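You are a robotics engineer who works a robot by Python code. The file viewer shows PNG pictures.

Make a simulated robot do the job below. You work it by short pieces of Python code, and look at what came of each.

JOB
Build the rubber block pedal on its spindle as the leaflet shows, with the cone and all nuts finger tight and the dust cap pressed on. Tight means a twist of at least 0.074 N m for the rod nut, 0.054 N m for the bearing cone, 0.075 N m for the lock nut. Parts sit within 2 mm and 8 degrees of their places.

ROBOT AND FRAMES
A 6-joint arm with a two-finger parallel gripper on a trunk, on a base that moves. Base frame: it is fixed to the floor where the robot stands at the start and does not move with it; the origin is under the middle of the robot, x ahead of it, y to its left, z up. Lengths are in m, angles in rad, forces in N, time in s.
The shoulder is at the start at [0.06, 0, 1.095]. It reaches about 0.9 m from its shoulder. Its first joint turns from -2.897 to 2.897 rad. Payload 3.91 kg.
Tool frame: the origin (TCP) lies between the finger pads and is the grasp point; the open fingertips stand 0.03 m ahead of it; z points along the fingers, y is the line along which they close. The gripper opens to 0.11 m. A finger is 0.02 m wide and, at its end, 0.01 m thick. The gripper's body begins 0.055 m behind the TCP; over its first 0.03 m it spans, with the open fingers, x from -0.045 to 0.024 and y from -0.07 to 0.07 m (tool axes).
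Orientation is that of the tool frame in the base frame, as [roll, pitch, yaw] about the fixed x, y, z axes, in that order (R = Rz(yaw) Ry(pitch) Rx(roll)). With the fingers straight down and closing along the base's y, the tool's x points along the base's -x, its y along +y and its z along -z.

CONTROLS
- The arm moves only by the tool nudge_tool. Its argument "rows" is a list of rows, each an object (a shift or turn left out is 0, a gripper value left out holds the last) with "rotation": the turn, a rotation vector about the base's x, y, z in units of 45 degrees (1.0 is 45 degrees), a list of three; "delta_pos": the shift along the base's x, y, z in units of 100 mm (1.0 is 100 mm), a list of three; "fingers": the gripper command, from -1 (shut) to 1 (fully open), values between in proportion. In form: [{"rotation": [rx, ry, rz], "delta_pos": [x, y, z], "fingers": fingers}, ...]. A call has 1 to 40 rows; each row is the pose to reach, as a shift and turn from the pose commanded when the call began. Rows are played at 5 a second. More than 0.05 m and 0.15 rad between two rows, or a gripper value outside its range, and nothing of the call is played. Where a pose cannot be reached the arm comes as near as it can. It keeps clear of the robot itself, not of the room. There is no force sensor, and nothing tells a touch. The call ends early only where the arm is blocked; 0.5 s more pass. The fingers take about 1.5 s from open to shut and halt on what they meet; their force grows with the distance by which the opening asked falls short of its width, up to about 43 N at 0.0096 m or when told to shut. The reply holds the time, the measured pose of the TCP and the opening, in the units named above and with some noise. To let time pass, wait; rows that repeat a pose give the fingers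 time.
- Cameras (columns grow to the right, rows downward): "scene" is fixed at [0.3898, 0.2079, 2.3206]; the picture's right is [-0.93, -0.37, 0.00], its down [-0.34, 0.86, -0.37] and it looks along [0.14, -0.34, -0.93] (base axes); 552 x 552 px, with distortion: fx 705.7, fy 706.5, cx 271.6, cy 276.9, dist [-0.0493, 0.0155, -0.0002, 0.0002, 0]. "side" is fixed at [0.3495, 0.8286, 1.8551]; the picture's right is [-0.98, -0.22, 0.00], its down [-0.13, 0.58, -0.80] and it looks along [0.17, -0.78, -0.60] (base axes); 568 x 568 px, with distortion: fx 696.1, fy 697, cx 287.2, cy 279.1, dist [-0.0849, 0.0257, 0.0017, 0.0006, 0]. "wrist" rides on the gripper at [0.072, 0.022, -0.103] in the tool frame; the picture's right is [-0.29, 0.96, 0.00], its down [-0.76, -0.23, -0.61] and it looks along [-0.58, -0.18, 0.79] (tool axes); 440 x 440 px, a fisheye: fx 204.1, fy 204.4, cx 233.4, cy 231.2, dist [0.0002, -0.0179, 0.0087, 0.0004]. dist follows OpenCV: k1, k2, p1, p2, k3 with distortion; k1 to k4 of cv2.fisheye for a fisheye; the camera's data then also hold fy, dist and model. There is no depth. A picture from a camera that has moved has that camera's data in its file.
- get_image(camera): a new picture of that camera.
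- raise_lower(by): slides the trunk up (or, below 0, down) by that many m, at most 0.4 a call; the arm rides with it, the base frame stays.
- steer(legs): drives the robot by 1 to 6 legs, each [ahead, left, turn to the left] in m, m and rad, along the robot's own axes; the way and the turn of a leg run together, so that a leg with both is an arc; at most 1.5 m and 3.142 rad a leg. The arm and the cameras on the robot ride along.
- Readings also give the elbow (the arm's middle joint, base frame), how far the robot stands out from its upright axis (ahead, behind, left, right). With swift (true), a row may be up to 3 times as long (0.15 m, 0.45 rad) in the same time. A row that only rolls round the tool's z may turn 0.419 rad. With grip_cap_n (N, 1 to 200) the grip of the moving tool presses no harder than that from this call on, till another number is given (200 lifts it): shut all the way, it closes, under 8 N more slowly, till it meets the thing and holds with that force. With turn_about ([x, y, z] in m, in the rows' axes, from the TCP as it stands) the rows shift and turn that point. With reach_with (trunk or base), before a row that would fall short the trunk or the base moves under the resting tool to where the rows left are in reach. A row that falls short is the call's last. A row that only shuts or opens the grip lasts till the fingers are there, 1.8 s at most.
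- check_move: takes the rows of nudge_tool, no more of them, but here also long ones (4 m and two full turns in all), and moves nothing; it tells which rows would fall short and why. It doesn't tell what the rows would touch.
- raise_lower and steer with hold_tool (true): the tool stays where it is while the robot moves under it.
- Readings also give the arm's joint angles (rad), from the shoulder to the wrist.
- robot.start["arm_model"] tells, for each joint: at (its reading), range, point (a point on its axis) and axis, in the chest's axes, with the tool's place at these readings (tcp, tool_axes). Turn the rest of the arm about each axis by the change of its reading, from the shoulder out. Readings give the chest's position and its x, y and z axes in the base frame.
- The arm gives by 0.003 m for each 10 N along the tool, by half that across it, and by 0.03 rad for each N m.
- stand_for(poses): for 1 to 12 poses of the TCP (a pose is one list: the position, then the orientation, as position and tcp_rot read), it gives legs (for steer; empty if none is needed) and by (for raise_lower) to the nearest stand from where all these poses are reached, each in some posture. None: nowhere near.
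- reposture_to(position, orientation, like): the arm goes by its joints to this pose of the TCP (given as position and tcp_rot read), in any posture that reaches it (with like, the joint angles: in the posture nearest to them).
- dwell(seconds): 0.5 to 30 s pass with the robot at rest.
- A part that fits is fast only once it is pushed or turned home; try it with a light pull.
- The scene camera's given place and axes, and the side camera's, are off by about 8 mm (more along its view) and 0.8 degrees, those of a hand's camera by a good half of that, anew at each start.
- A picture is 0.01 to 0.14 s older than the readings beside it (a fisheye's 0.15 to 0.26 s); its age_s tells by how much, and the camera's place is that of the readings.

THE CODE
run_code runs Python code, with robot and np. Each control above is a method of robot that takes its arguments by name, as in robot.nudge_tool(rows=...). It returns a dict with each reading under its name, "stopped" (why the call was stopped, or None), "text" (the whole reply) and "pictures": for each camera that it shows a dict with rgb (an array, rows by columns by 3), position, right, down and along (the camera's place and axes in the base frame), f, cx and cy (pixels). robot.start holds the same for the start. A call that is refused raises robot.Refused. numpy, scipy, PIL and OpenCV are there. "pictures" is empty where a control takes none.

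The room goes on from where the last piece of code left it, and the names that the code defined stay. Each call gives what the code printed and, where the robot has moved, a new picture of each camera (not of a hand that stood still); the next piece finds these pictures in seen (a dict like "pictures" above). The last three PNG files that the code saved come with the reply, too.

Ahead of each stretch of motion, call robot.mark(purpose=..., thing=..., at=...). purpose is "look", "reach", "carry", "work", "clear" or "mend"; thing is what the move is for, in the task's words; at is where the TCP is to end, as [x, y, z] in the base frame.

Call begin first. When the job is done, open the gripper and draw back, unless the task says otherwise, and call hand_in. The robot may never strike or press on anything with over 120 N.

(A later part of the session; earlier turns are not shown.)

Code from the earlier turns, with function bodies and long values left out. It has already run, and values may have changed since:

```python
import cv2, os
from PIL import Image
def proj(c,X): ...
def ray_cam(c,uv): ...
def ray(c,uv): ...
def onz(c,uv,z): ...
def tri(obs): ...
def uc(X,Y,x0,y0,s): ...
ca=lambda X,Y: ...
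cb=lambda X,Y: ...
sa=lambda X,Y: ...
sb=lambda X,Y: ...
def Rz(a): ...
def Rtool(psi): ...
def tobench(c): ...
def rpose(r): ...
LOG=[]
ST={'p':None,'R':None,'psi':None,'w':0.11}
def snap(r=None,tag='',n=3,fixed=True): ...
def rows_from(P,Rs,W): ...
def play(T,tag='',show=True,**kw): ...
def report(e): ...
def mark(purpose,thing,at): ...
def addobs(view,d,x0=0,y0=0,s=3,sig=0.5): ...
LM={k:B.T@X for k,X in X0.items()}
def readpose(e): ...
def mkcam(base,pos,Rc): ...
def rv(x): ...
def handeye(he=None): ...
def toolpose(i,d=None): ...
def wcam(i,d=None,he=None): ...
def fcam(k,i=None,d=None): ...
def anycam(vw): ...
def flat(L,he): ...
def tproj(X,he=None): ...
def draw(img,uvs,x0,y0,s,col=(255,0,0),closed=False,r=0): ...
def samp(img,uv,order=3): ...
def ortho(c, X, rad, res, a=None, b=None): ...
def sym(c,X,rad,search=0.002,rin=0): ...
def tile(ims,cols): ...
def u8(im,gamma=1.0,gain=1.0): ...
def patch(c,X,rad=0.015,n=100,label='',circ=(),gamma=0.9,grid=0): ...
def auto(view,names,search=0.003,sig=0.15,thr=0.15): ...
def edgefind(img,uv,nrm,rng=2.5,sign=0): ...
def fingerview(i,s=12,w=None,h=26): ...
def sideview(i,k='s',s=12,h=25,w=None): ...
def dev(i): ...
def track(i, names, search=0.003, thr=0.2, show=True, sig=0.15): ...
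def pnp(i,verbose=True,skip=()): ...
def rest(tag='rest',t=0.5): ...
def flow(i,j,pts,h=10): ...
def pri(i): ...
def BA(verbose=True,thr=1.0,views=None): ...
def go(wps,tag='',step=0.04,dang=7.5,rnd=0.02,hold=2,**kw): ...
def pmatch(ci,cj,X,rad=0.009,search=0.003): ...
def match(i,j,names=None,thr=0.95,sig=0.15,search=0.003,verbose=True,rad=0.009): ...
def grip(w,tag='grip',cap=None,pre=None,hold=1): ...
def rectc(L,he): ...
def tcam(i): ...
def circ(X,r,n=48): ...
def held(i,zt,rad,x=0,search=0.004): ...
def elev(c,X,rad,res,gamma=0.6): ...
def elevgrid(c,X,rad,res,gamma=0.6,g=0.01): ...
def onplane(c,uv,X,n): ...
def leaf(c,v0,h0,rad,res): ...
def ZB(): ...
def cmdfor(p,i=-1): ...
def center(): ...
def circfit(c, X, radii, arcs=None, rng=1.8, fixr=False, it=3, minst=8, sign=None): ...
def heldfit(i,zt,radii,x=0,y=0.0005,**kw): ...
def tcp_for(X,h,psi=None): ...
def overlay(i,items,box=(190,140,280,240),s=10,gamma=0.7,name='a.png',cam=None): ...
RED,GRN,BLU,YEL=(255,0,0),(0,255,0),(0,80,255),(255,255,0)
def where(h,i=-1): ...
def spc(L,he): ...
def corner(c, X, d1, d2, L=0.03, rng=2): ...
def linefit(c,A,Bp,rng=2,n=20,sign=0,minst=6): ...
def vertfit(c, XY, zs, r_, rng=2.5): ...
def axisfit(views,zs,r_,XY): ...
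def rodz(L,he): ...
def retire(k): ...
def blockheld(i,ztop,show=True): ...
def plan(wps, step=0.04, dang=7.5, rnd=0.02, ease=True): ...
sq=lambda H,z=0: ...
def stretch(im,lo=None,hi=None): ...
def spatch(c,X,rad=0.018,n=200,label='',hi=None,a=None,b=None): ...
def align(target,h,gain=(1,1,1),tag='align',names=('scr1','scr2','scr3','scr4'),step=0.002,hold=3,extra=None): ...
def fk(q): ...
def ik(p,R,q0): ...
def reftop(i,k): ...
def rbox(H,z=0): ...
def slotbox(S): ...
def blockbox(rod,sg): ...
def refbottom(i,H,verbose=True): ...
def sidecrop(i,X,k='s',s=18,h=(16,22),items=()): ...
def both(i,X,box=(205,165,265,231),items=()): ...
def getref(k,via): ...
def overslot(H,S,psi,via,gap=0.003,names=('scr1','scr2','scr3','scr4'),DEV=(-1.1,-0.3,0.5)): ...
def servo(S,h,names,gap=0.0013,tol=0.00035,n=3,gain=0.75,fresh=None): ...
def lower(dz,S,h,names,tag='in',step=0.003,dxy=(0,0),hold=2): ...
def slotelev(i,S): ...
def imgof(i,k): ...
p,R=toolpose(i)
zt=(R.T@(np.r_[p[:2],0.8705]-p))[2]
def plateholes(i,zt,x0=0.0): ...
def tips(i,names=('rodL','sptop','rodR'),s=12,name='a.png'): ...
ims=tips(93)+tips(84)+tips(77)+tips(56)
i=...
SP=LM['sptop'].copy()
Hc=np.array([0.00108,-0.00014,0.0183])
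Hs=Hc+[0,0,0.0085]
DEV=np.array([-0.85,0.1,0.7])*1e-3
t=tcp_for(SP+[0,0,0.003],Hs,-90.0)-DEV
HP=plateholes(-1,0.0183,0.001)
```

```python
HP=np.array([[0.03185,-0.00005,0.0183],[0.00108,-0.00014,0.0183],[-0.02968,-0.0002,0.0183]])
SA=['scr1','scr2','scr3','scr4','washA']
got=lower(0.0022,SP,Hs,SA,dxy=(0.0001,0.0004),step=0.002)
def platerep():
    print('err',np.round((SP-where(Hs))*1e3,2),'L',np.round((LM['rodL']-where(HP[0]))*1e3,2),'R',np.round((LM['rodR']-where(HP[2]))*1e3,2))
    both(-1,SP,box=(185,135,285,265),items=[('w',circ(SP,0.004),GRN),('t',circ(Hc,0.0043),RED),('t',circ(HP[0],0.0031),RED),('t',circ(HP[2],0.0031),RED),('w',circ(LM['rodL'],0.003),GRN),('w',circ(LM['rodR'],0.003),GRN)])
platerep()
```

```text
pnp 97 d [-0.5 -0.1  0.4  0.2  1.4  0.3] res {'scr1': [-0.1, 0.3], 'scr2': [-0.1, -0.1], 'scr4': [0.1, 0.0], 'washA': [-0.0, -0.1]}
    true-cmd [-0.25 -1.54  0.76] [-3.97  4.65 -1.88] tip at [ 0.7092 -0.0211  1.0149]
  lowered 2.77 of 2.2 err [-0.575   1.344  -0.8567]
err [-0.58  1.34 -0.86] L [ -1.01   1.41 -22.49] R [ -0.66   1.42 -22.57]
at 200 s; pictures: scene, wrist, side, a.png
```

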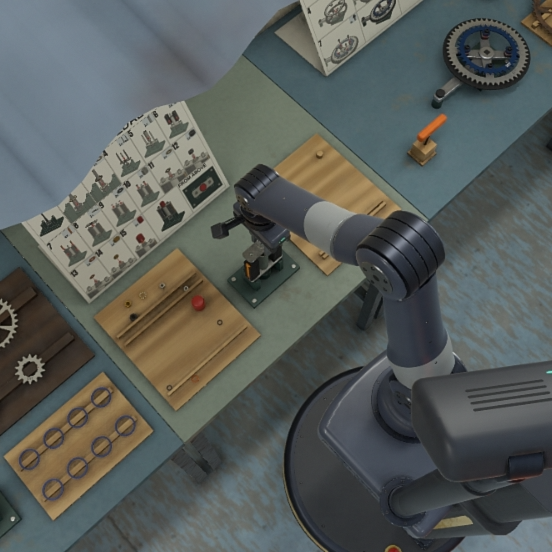

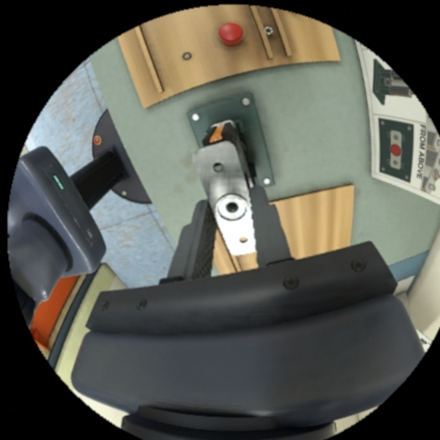

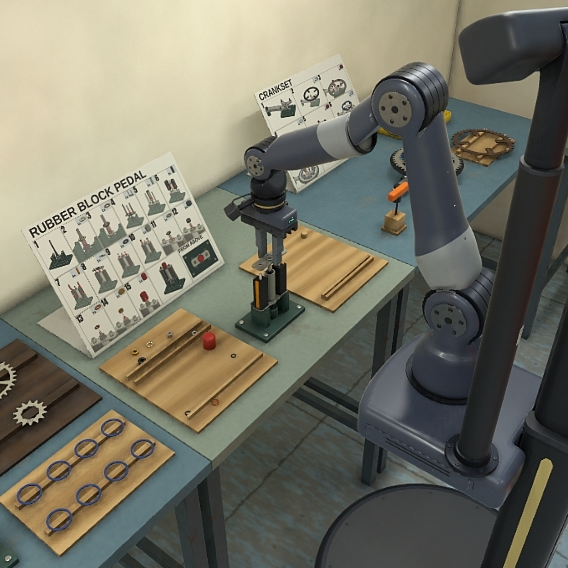

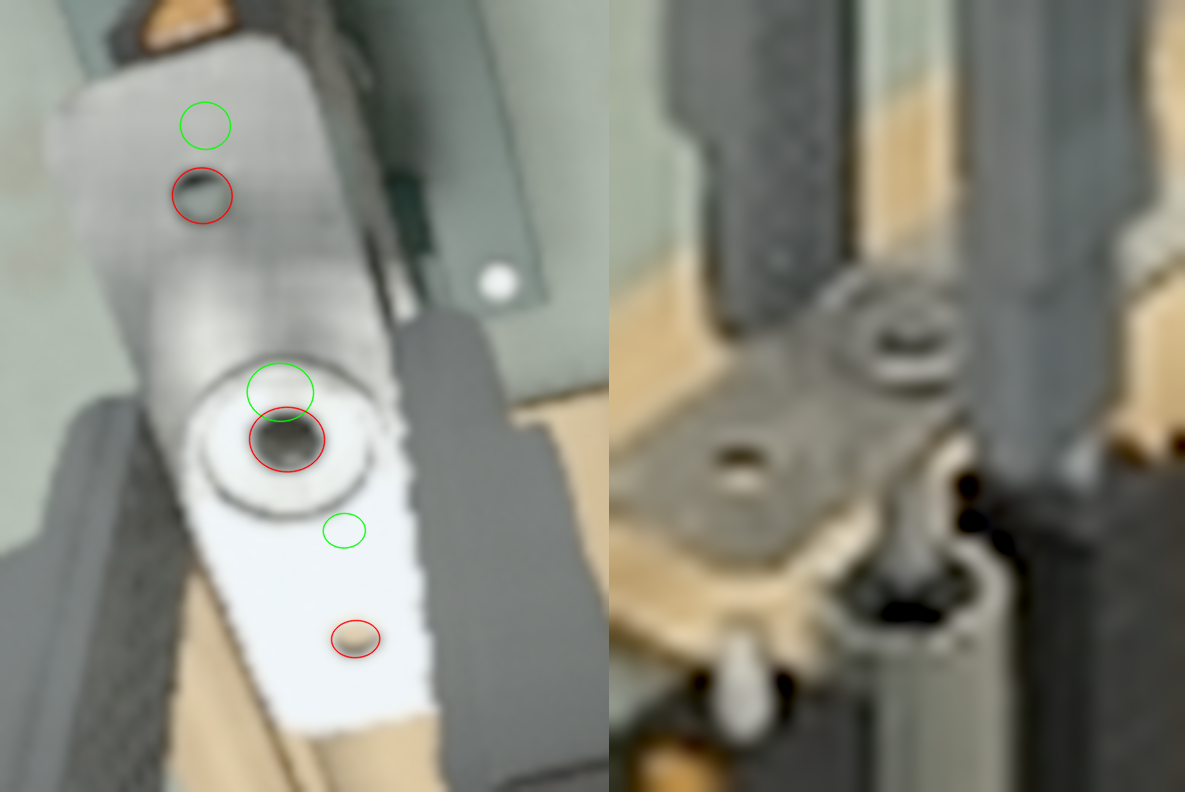

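```python
def slide(dxy,dz,S,h,names,tag='in',step=0.002,hold=2,pre=2):
    z0=where(h)[2];q=np.r_[ST['p'],ST['psi'],ST['w']];q[:2]+=dxy
    T=[q.copy()]*pre;n=max(1,int(np.ceil(abs(dz)/step)))
    for k in range(1,n+1):
        a=q.copy();a[2]-=dz*k/n;T.append(a)
    T+=[T[-1]]*hold
    play(np.array(T),tag,show=False)
    track(-1,list(names),thr=0.1,search=0.0015)
    got=z0-where(h)[2];print('  lowered',round(got*1e3,2),'of',round(dz*1e3,2),'err',np.round((np.array(S)-where(h))*1e3,2));return got
got=slide([-0.0002,0.0005],0.0035,SP,Hs,SA)
platerep()
```

```text
pnp 98 d [-0.4  0.  -0.4  1.5  0.4  1.9] res {'scr1': [-0.1, 0.3], 'scr2': [-0.2, -0.0], 'scr3': [0.3, -2.3], 'scr4': [-0.0, 0.1], 'washA': [-0.0, -0.1]}
    true-cmd [-0.55 -1.32  0.04] [-1.26  3.35 -0.51] tip at [ 0.7088 -0.0203  1.0107]
  lowered 4.22 of 3.5 err [-0.11  0.55  3.36]
err [-0.11  0.55  3.36] L [ -0.49   0.64 -18.36] R [ -0.22   0.65 -18.27]
at 201 s; pictures: scene, wrist, side, a.png
```

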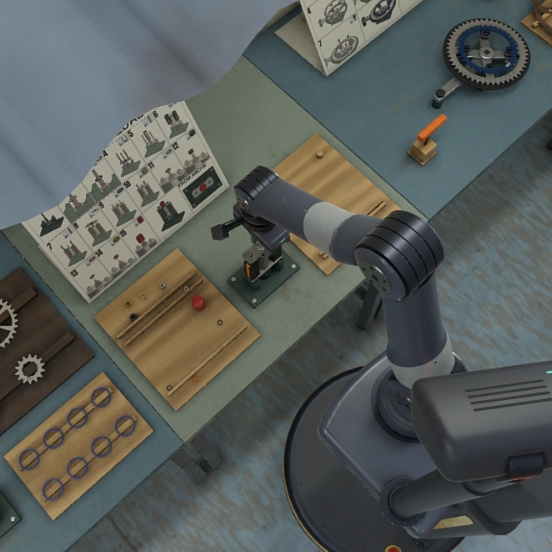

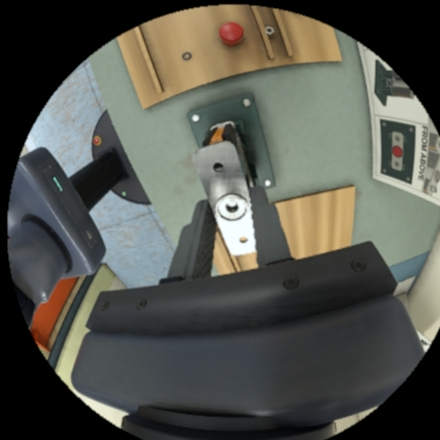

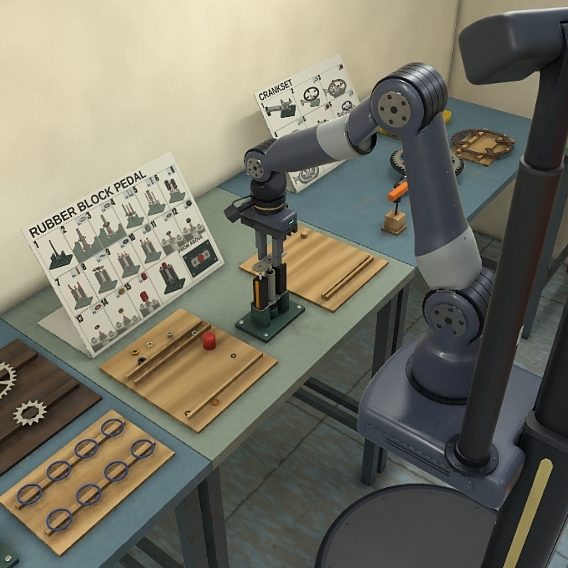

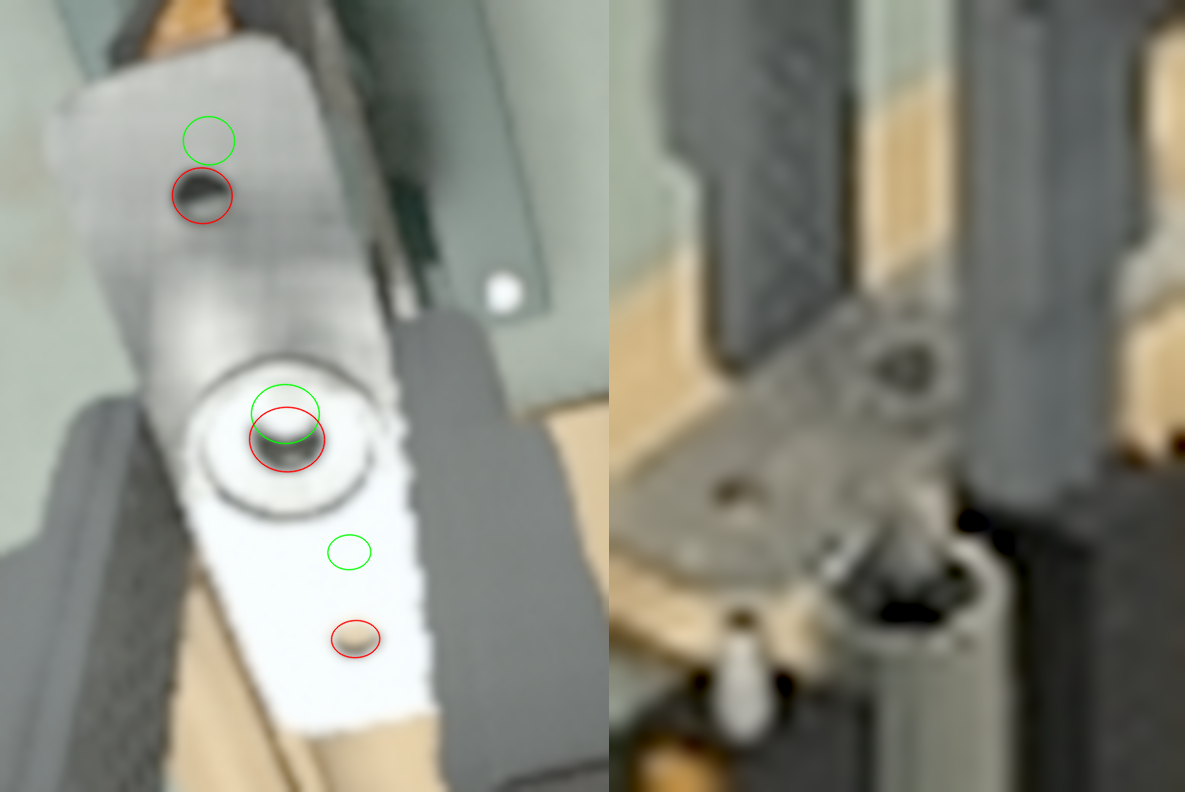

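```python
SA=['scr1','scr2','scr4','washA']
got=lower(0.006,SP,Hs,SA,step=0.003,dxy=(0,0.0001))
if got>0.0045:
    dz=where(HP[0])[2]-0.0025-0.9995-0.0010
    got=lower(dz,SP,Hs,SA,step=0.004,dxy=(0,-0.0002))
plateholes(-1,0.0183,0.001)
platerep()
```

```text
pnp 99 d [-0.1 -0.1  0.  -0.   0.4  1.2] res {'scr1': [0.0, 0.2], 'scr2': [-0.1, -0.1], 'scr4': [0.1, -0.1], 'washA': [-0.0, 0.0]}
    true-cmd [-1.03 -0.95  0.6 ] [-2.69  3.45 -1.99] tip at [ 0.7083 -0.0199  1.0053]
  lowered 5.44 of 6.0 err [0.3701 0.1228 8.7991]
pnp 100 d [-0.6  0.2  0.   0.6  1.2  0.2] res {'scr1': [-0.1, 0.2], 'scr2': [0.0, -0.2], 'scr4': [0.1, -0.0], 'washA': [-0.0, -0.0]}
    true-cmd [-0.36 -0.87  1.54] [-2.69  3.85 -2.01] tip at [ 0.7089 -0.02    0.9971]
  lowered 8.13 of 9.07 err [-0.2849  0.2372 16.9304]
[[ 31.24   0.07  18.3    0.27]
 [  0.47   2.02  18.3    0.54]
 [-30.54  -0.53  18.3    0.24]]
err [-0.28  0.24 16.93] L [-0.71  0.31 -4.75] R [-0.36  0.32 -4.74]
at 204 s; pictures: scene, wrist, side, a.png
```

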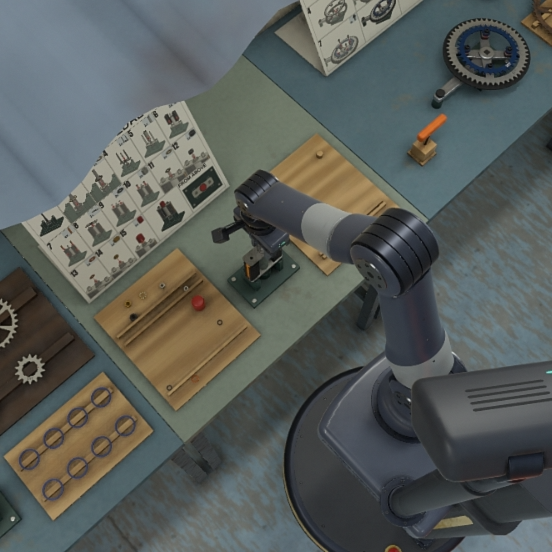

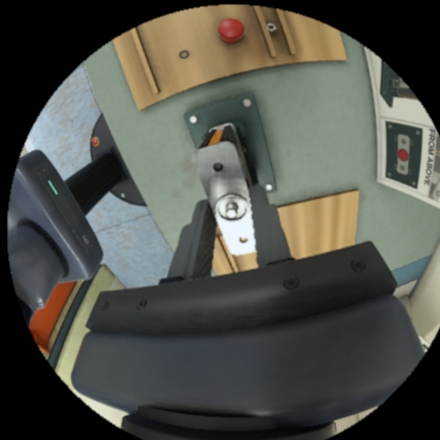

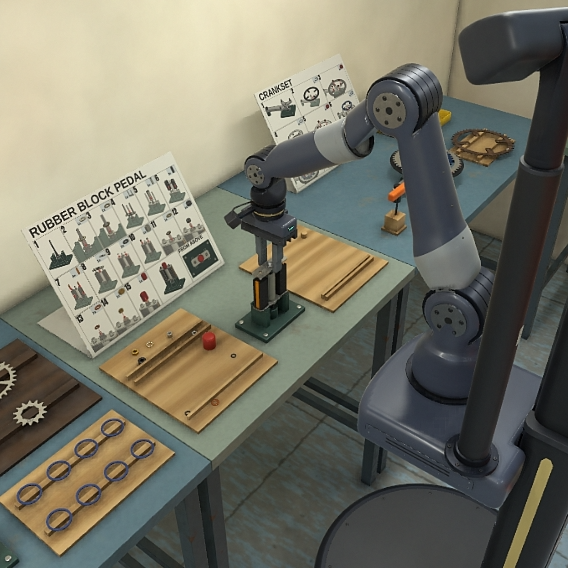

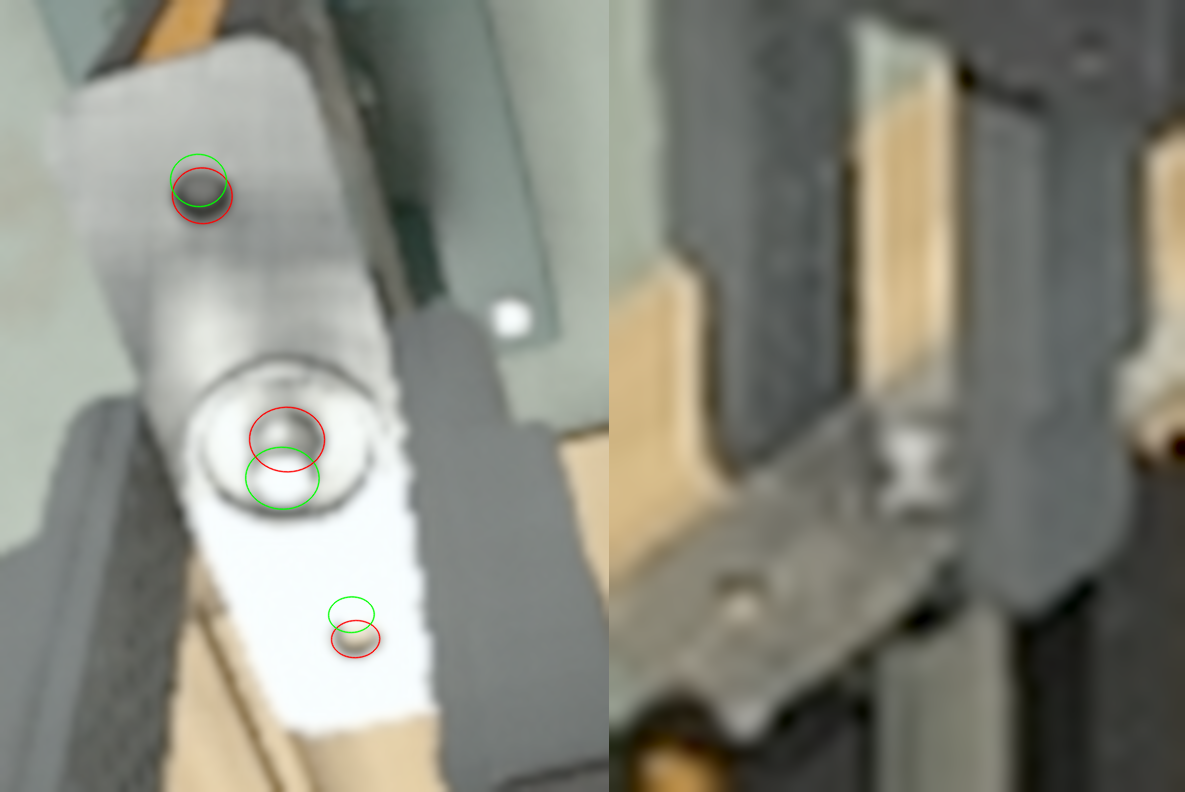

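```python
z0=where(Hs)[2]
go([(ST['p']+[-0.0002,0,-0.0052],ST['psi']+0.2,None)],'oplate rods',step=0.002,hold=2,show=False)
track(-1,SA,thr=0.1,search=0.0015)
got=z0-where(Hs)[2];print(got)
platerep()
```

```text
pnp 101 d [-1.   0.1  0.5  0.   1.6  0.9] res {'scr1': [-0.1, 0.2], 'scr2': [-0.1, -0.2], 'scr4': [0.2, 0.1], 'washA': [-0.0, -0.0]}
    true-cmd [-0.56 -0.55  1.35] [-3.55  4.71 -5.17] tip at [ 0.7085 -0.0197  0.9917]
0.005391134538747844
err [ 0.13 -0.05 22.32] L [-0.3   0.01  0.67] R [0.04 0.02 0.62]
at 205 s; pictures: scene, wrist, side, a.png
```

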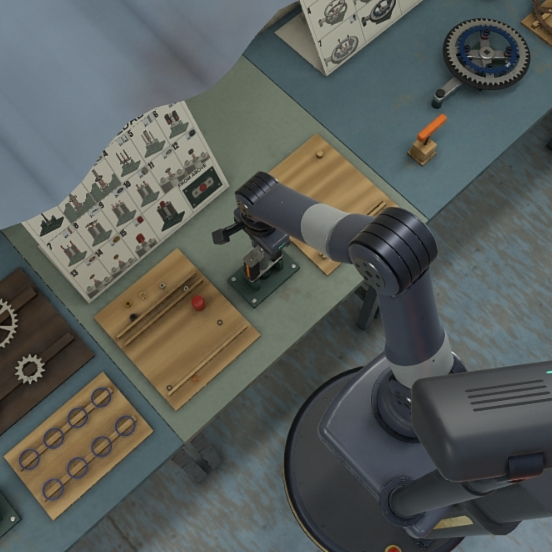

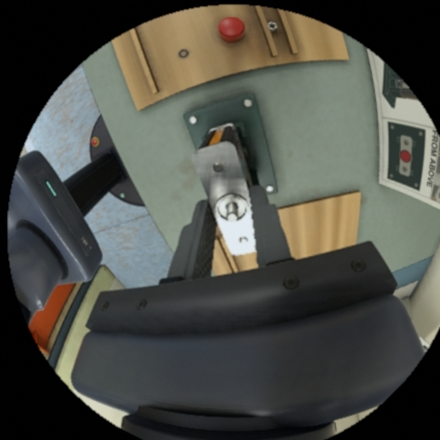

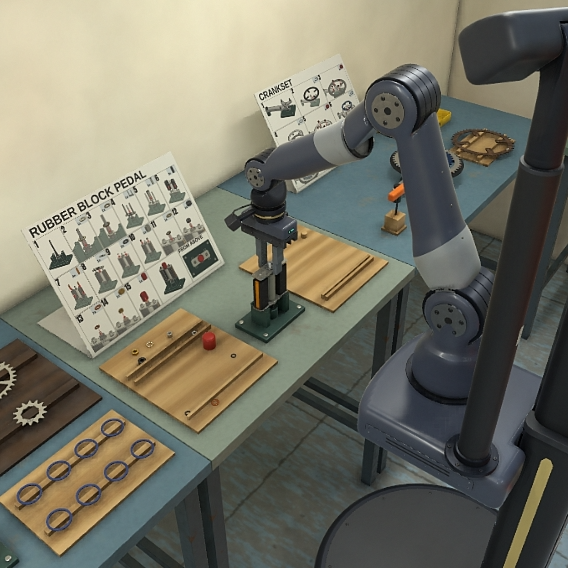

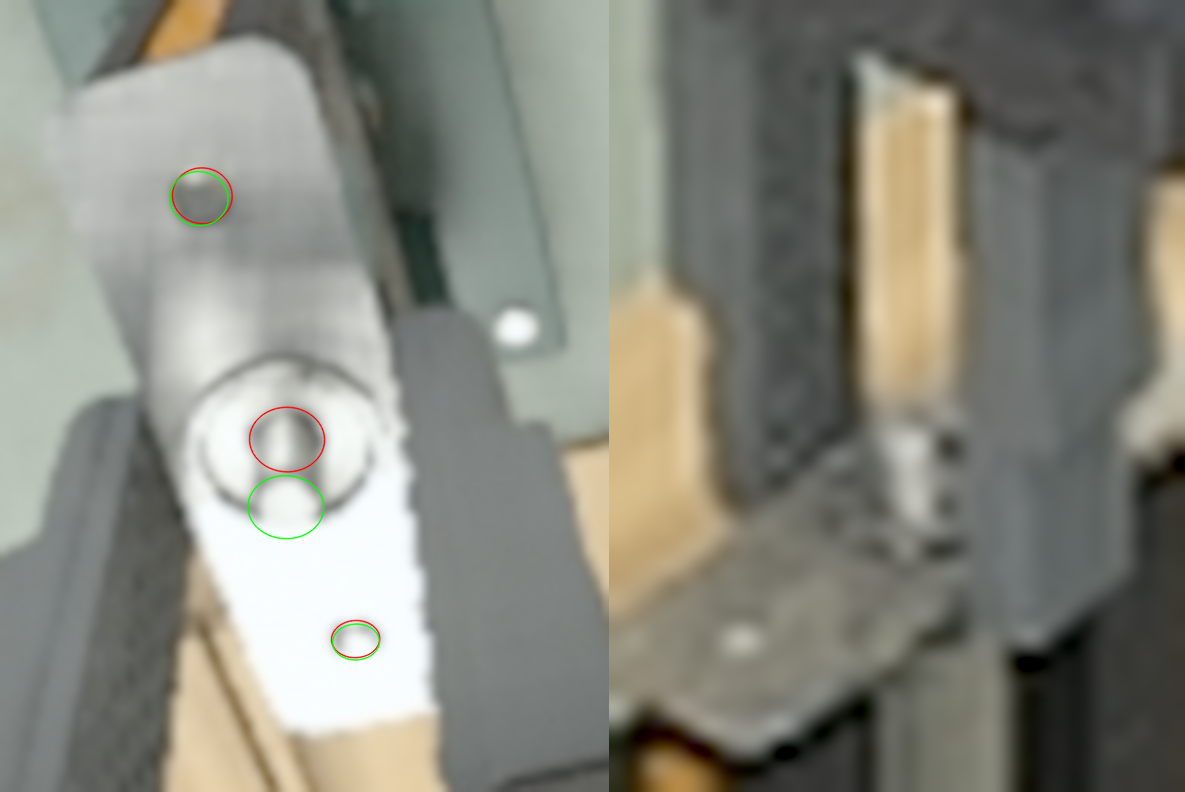

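```python
got=lower(0.006,SP,Hs,SA,step=0.002)
print('plate top',where(Hc))
if got>0.0045:
    got=lower(0.0055,SP,Hs,SA,step=0.002)
    print('plate top',where(Hc))
platerep()
```

```text
pnp 102 d [-0.7  0.  -0.1  0.4  1.3  1. ] res {'scr1': [-0.2, 0.3], 'scr2': [0.1, -0.1], 'scr4': [0.1, -0.0], 'washA': [-0.0, -0.1]}
    true-cmd [ 0.16 -0.46  0.67] [-2.85  5.13 -5.63] tip at [ 0.7092 -0.0196  0.9851]
  lowered 6.68 of 6.0 err [-0.5777 -0.1594 28.997 ]
plate top [ 0.7091 -0.0185  0.992 ]
pnp 103 d [-0.2 -0.6  0.3 -0.1  0.6  0.5] res {'scr1': [-0.1, 0.2], 'scr2': [0.1, 0.1], 'scr4': [0.1, -0.0], 'washA': [-0.0, -0.2]}
    true-cmd [-0.87 -0.5   4.42] [-1.85  2.03 -6.  ] tip at [ 0.7083 -0.0196  0.9833]
  lowered 1.75 of 5.5 err [ 0.3677 -0.152  30.7465]
plate top [ 0.7082 -0.0185  0.9902]
err [ 0.37 -0.15 30.75] L [-0.06 -0.07  9.04] R [ 0.33 -0.06  9.1 ]
at 208 s; pictures: scene, wrist, side, a.png
```

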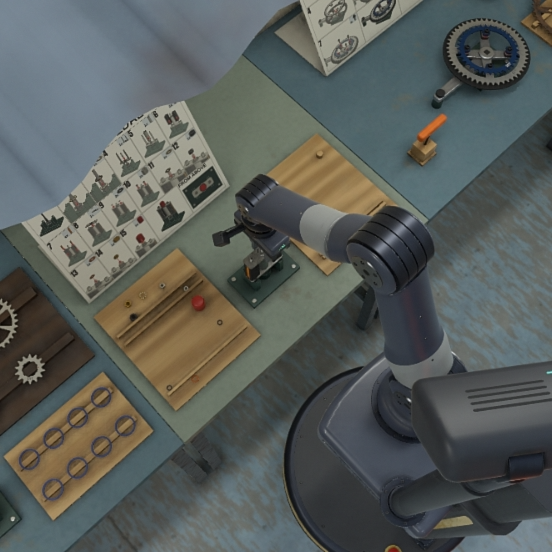

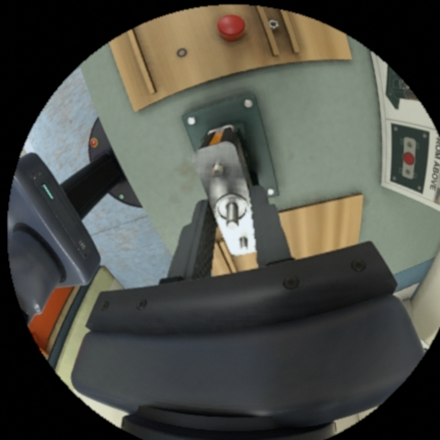

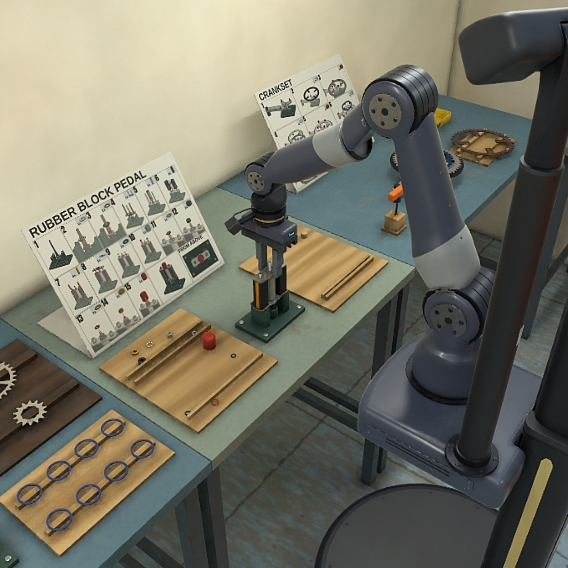

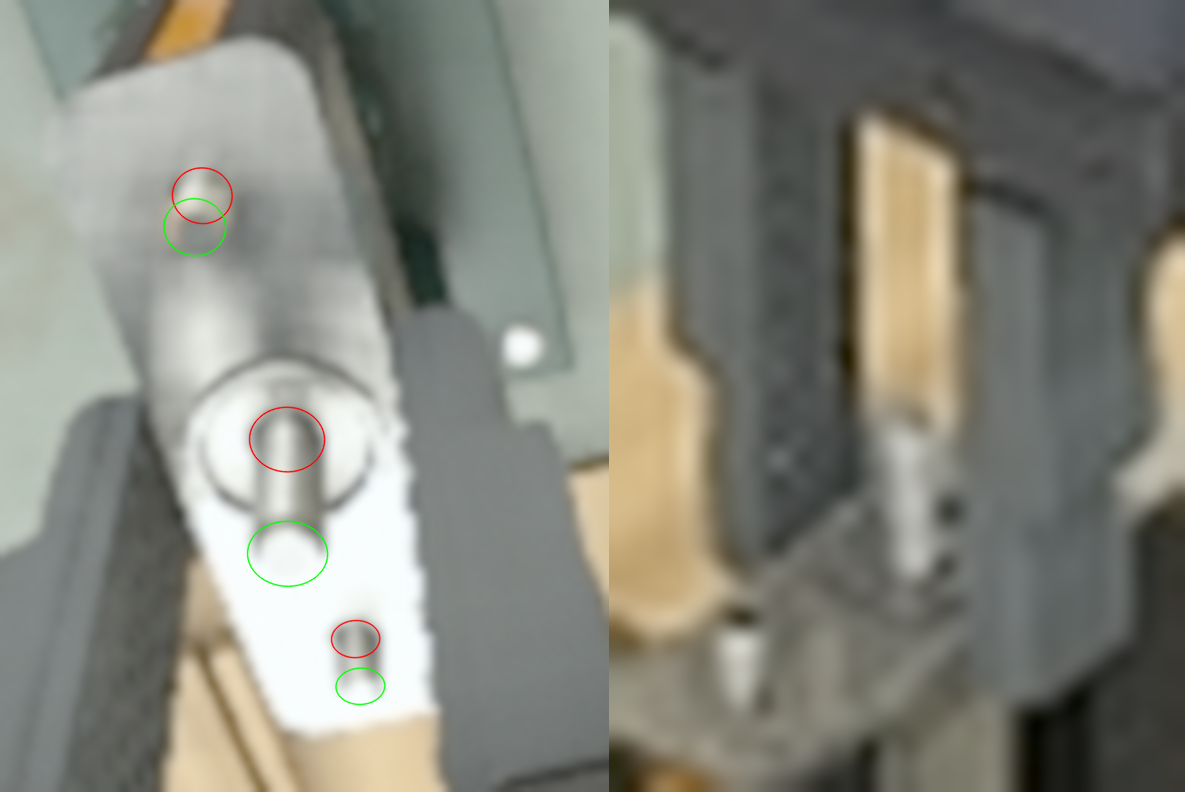

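```python
def og(c,X,rad,res,g=0.005,gamma=0.8,label=''):
    im=u8(ortho(c,X,rad,res),gamma);h,w=im.shape[:2];rv_,ru=(rad if np.ndim(rad) else (rad,rad))
    for u in np.arange(np.ceil((X[0]-ru)/g)*g,X[0]+ru,g):
        y=int(round(h//2-(u-X[0])/res));cv2.line(im,(0,y),(10,y),RED,1);cv2.putText(im,f'{u*1e3:.0f}',(12,y+4),0,0.36,RED,1,cv2.LINE_AA)
    for v in np.arange(np.ceil((X[1]-rv_)/g)*g,X[1]+rv_,g):
        x=int(round(w//2-(v-X[1])/res));cv2.line(im,(x,h-1),(x,h-10),RED,1)
        if round(v/g)%2==0:cv2.putText(im,f'{v*1e3:.0f}',(x-10,h-13),0,0.36,RED,1,cv2.LINE_AA)
    cv2.putText(im,label,(45,14),0,0.45,BLU,1,cv2.LINE_AA)
    return im
ims=[]
for i in (1,2,3,4,94):
    c=wcam(i);print(i,np.round(c['position'],3))
    for z in (0.862,0.874):
        ims.append(og(c,np.array([0.645,0.275,z]),(0.045,0.022),0.00012,label=f'{i} z{z}'))
Image.fromarray(tile(ims,2)).save('a.png')
```

```text
1 [0.546 0.204 1.205]
2 [0.69  0.258 1.116]
3 [0.775 0.28  1.036]
4 [0.777 0.28  0.995]
94 [0.732 0.298 0.993]
at 208 s; pictures: a.png
```

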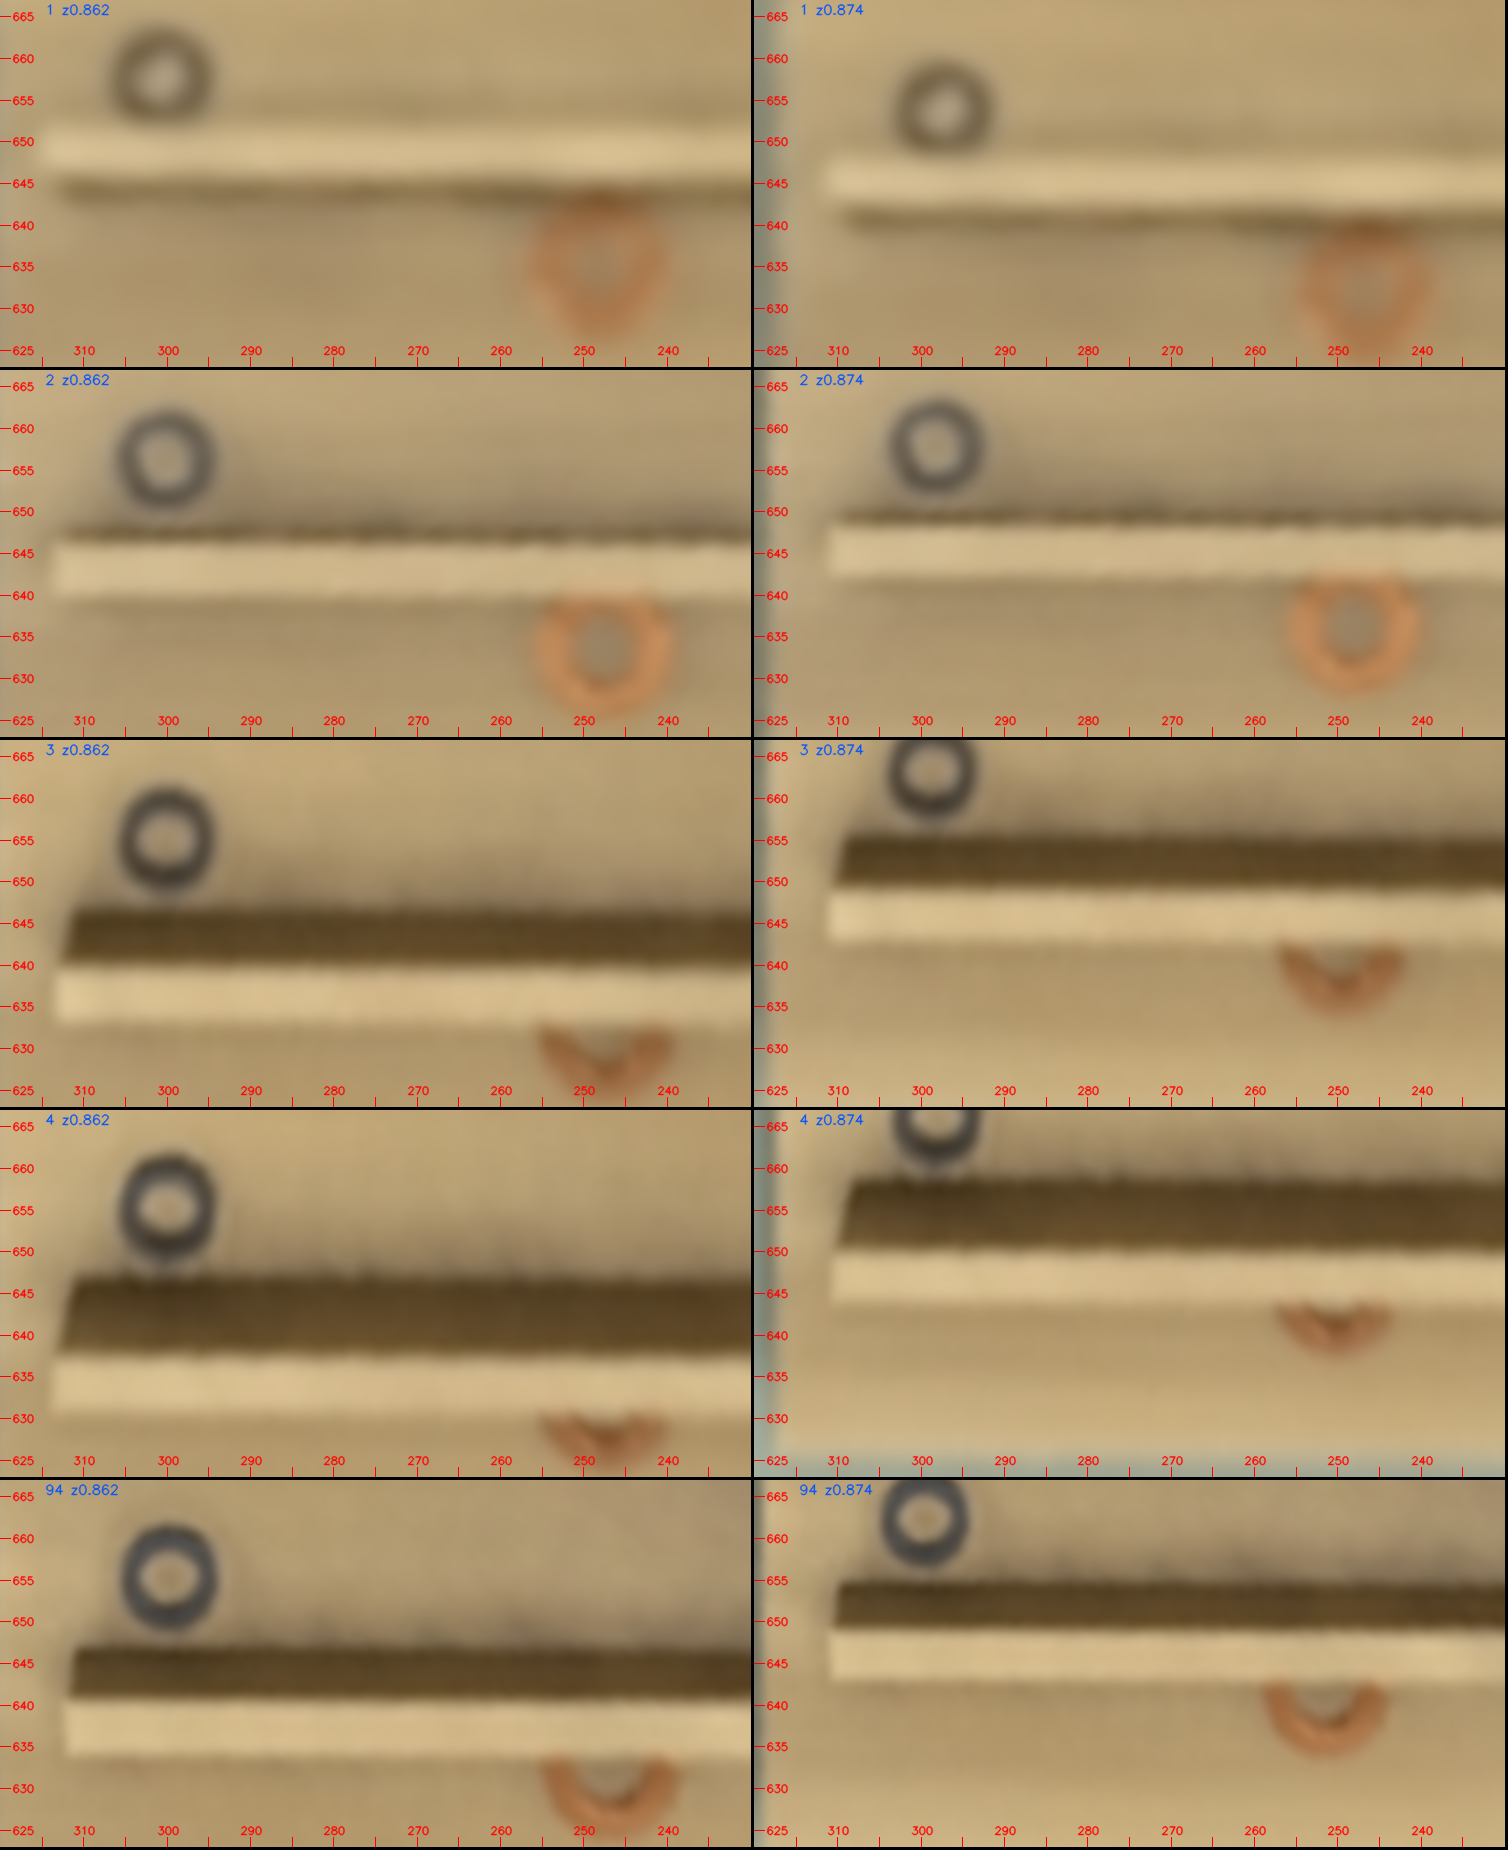

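```python
ims=[]
for i in (2,4,11,13,10,93):
    c=wcam(i);print(i,np.round(c['position'],3))
    for z in (0.8625,0.873):
        ims.append(og(c,np.array([0.803,0.122,z]),(0.045,0.022),0.00012,label=f'{i} z{z}'))
Image.fromarray(tile(ims[:6],2)).save('a.png');Image.fromarray(tile(ims[6:],2)).save('b.png')
```

```text
2 [0.69  0.258 1.116]
4 [0.777 0.28  0.995]
11 [0.876 0.193 1.016]
13 [0.873 0.193 0.993]
10 [0.731 0.047 1.069]
93 [0.731 0.091 1.121]
at 208 s; pictures: a.png, b.png
```

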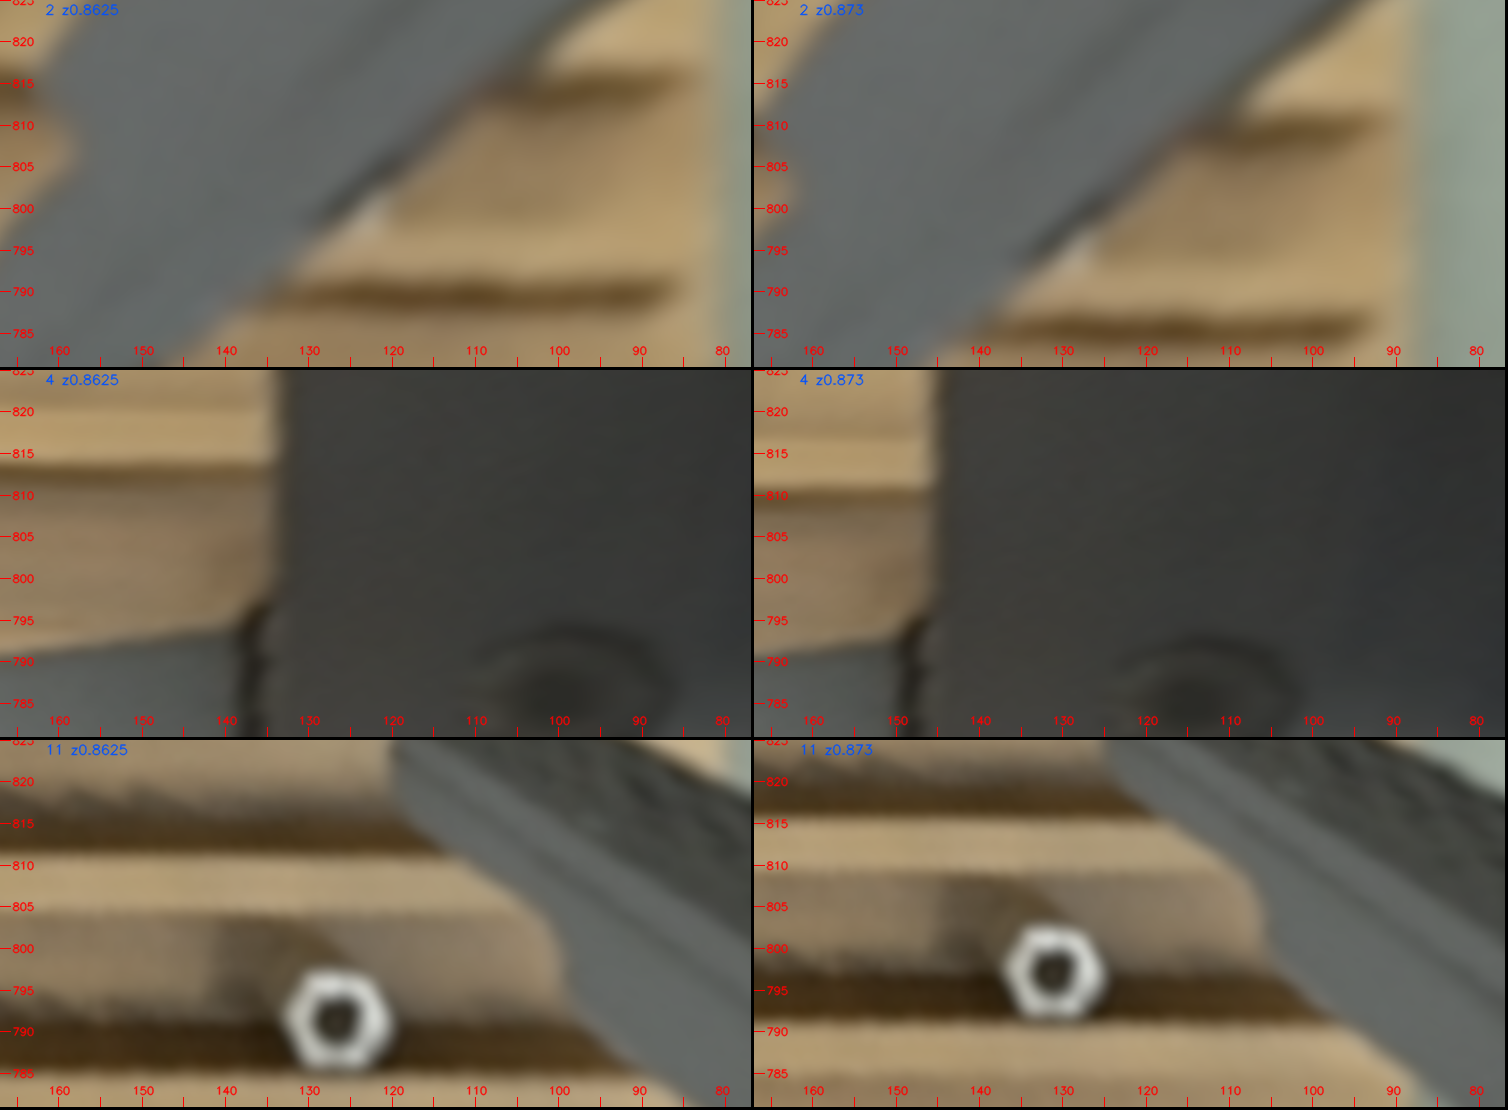

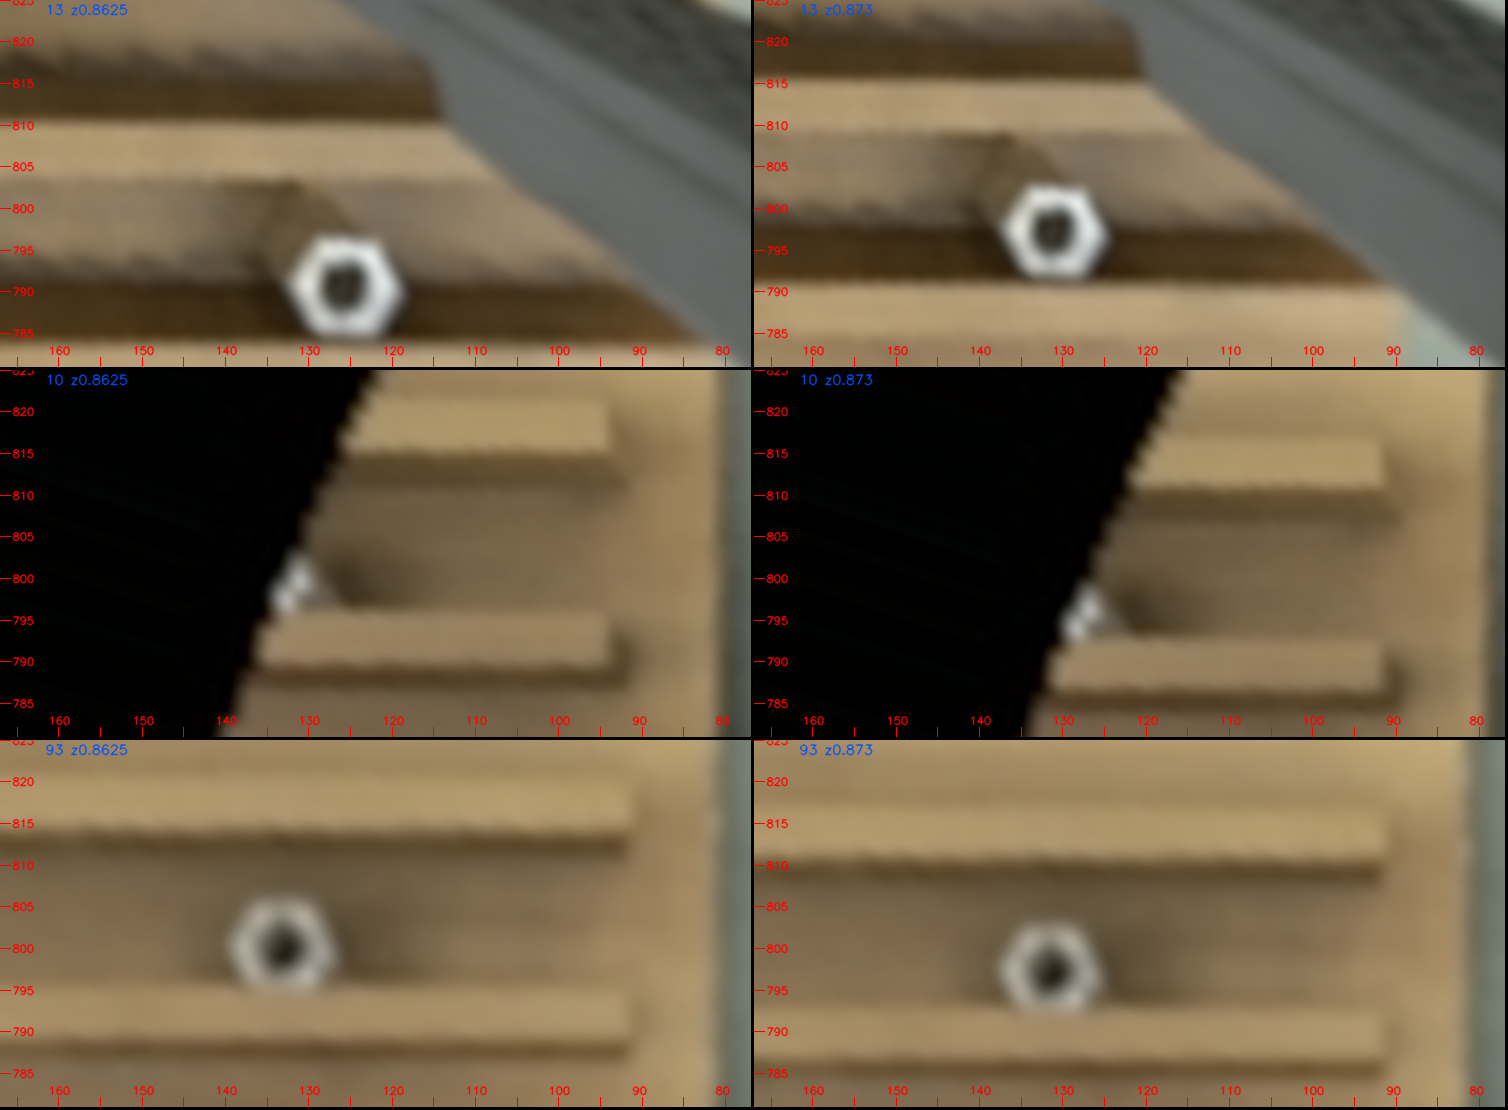

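```python
mark('clear','outer plate',ST['p']+[0,0,0.045])
e=grip(0.038,'oplate release',pre=ST['p']+[0,0,0.003],hold=1)
i0=len(LOG)-1
track(-1,SA,thr=0.1,search=0.0015)
b=LM['washA'].copy();t=np.r_[b[:2],0.8877]-np.array([-0.7,0.0,0.7])*1e-3
mark('reach','spring washer',[b[0],b[1],0.888])
go([(ST['p']+[0,0,0.035],None,None),([0.70,0.085,1.035],None,0.026),([t[0],t[1],0.96],-90,0.021),(t+[0,0,0.016],None,None),(t+[0,0,0.002],None,None,0.005)],'washA hover',rnd=0.02,hold=2)
ims=track(-1,['washA','nutB','nutA','washB','lock','cone'],thr=0.15,search=0.003)
i=len(LOG)-1
p,R=toolpose(i);print('washer in hand',R.T@(LM['washA']-p)*1e3)
overlay(i,[('w',circ(LM['washA'],0.0055),GRN)],box=(190,160,280,240),s=10)
Image.fromarray(np.hstack([sidecrop(j,SP-[0,0,0.02],h=(34,30),s=11) for j in (93,i)])).save('b.png')
```

```text
104 oplate release t 209.3 cmd [ 0.7092 -0.019   1.0071] -89.8 read-cmd mm [-1.8  -0.74  0.62] mrad [-2.   3.6 -6.2] w 0.0377 j [-0.033, 0.529, 0.0, 1.625, -0.002, 0.99, 1.599] chest z 1.0946
    cam in cmd tool [  72.27   20.92 -103.62]  in read tool [  72.94   21.89 -103.23] rot [  448.3   612.8 -1796. ] [  450.4   606.3 -1791.6]
pnp 104 d [ 0.3 -0.4 -0.1 -0.5 -0.6 -0.9] res {'scr1': [-0.1, 0.1], 'scr2': [0.2, 0.0], 'washA': [-0.0, -0.1]}
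    true-cmd [-1.24 -0.69  0.96] [-3.6   2.67 -7.38] tip at [ 0.7079 -0.0198  0.9828]
105 washA hover t 212.6 cmd [0.6916 0.1275 0.889 ] -90.0 read-cmd mm [-2.31 -0.48  1.3 ] mrad [-1.  -4.6 -1.7] w 0.0205 j [-0.38, 0.789, 0.0, 1.651, 0.0, 0.696, 1.946] chest z 1.0946
    cam in cmd tool [  70.84   18.78 -103.9 ]  in read tool [  71.26   21.43 -102.57] rot [  451.    604.4 -1791.8] [  447.4   607.1 -1788.5]
pnp 105 d [ 0.4 -0.4 -0.3 -1.3  2.1  0.4] res {'nutB': [0.3, 0.0], 'nutA': [-0.4, 0.0]}
    true-cmd [-1.85 -1.21  1.08] [-2.72 -1.24 -0.48] tip at [0.6898 0.1262 0.8649]
washer in hand [ 1.2789  1.1144 25.8634]
at 213 s; pictures: scene, wrist, side, a.png, b.png
```

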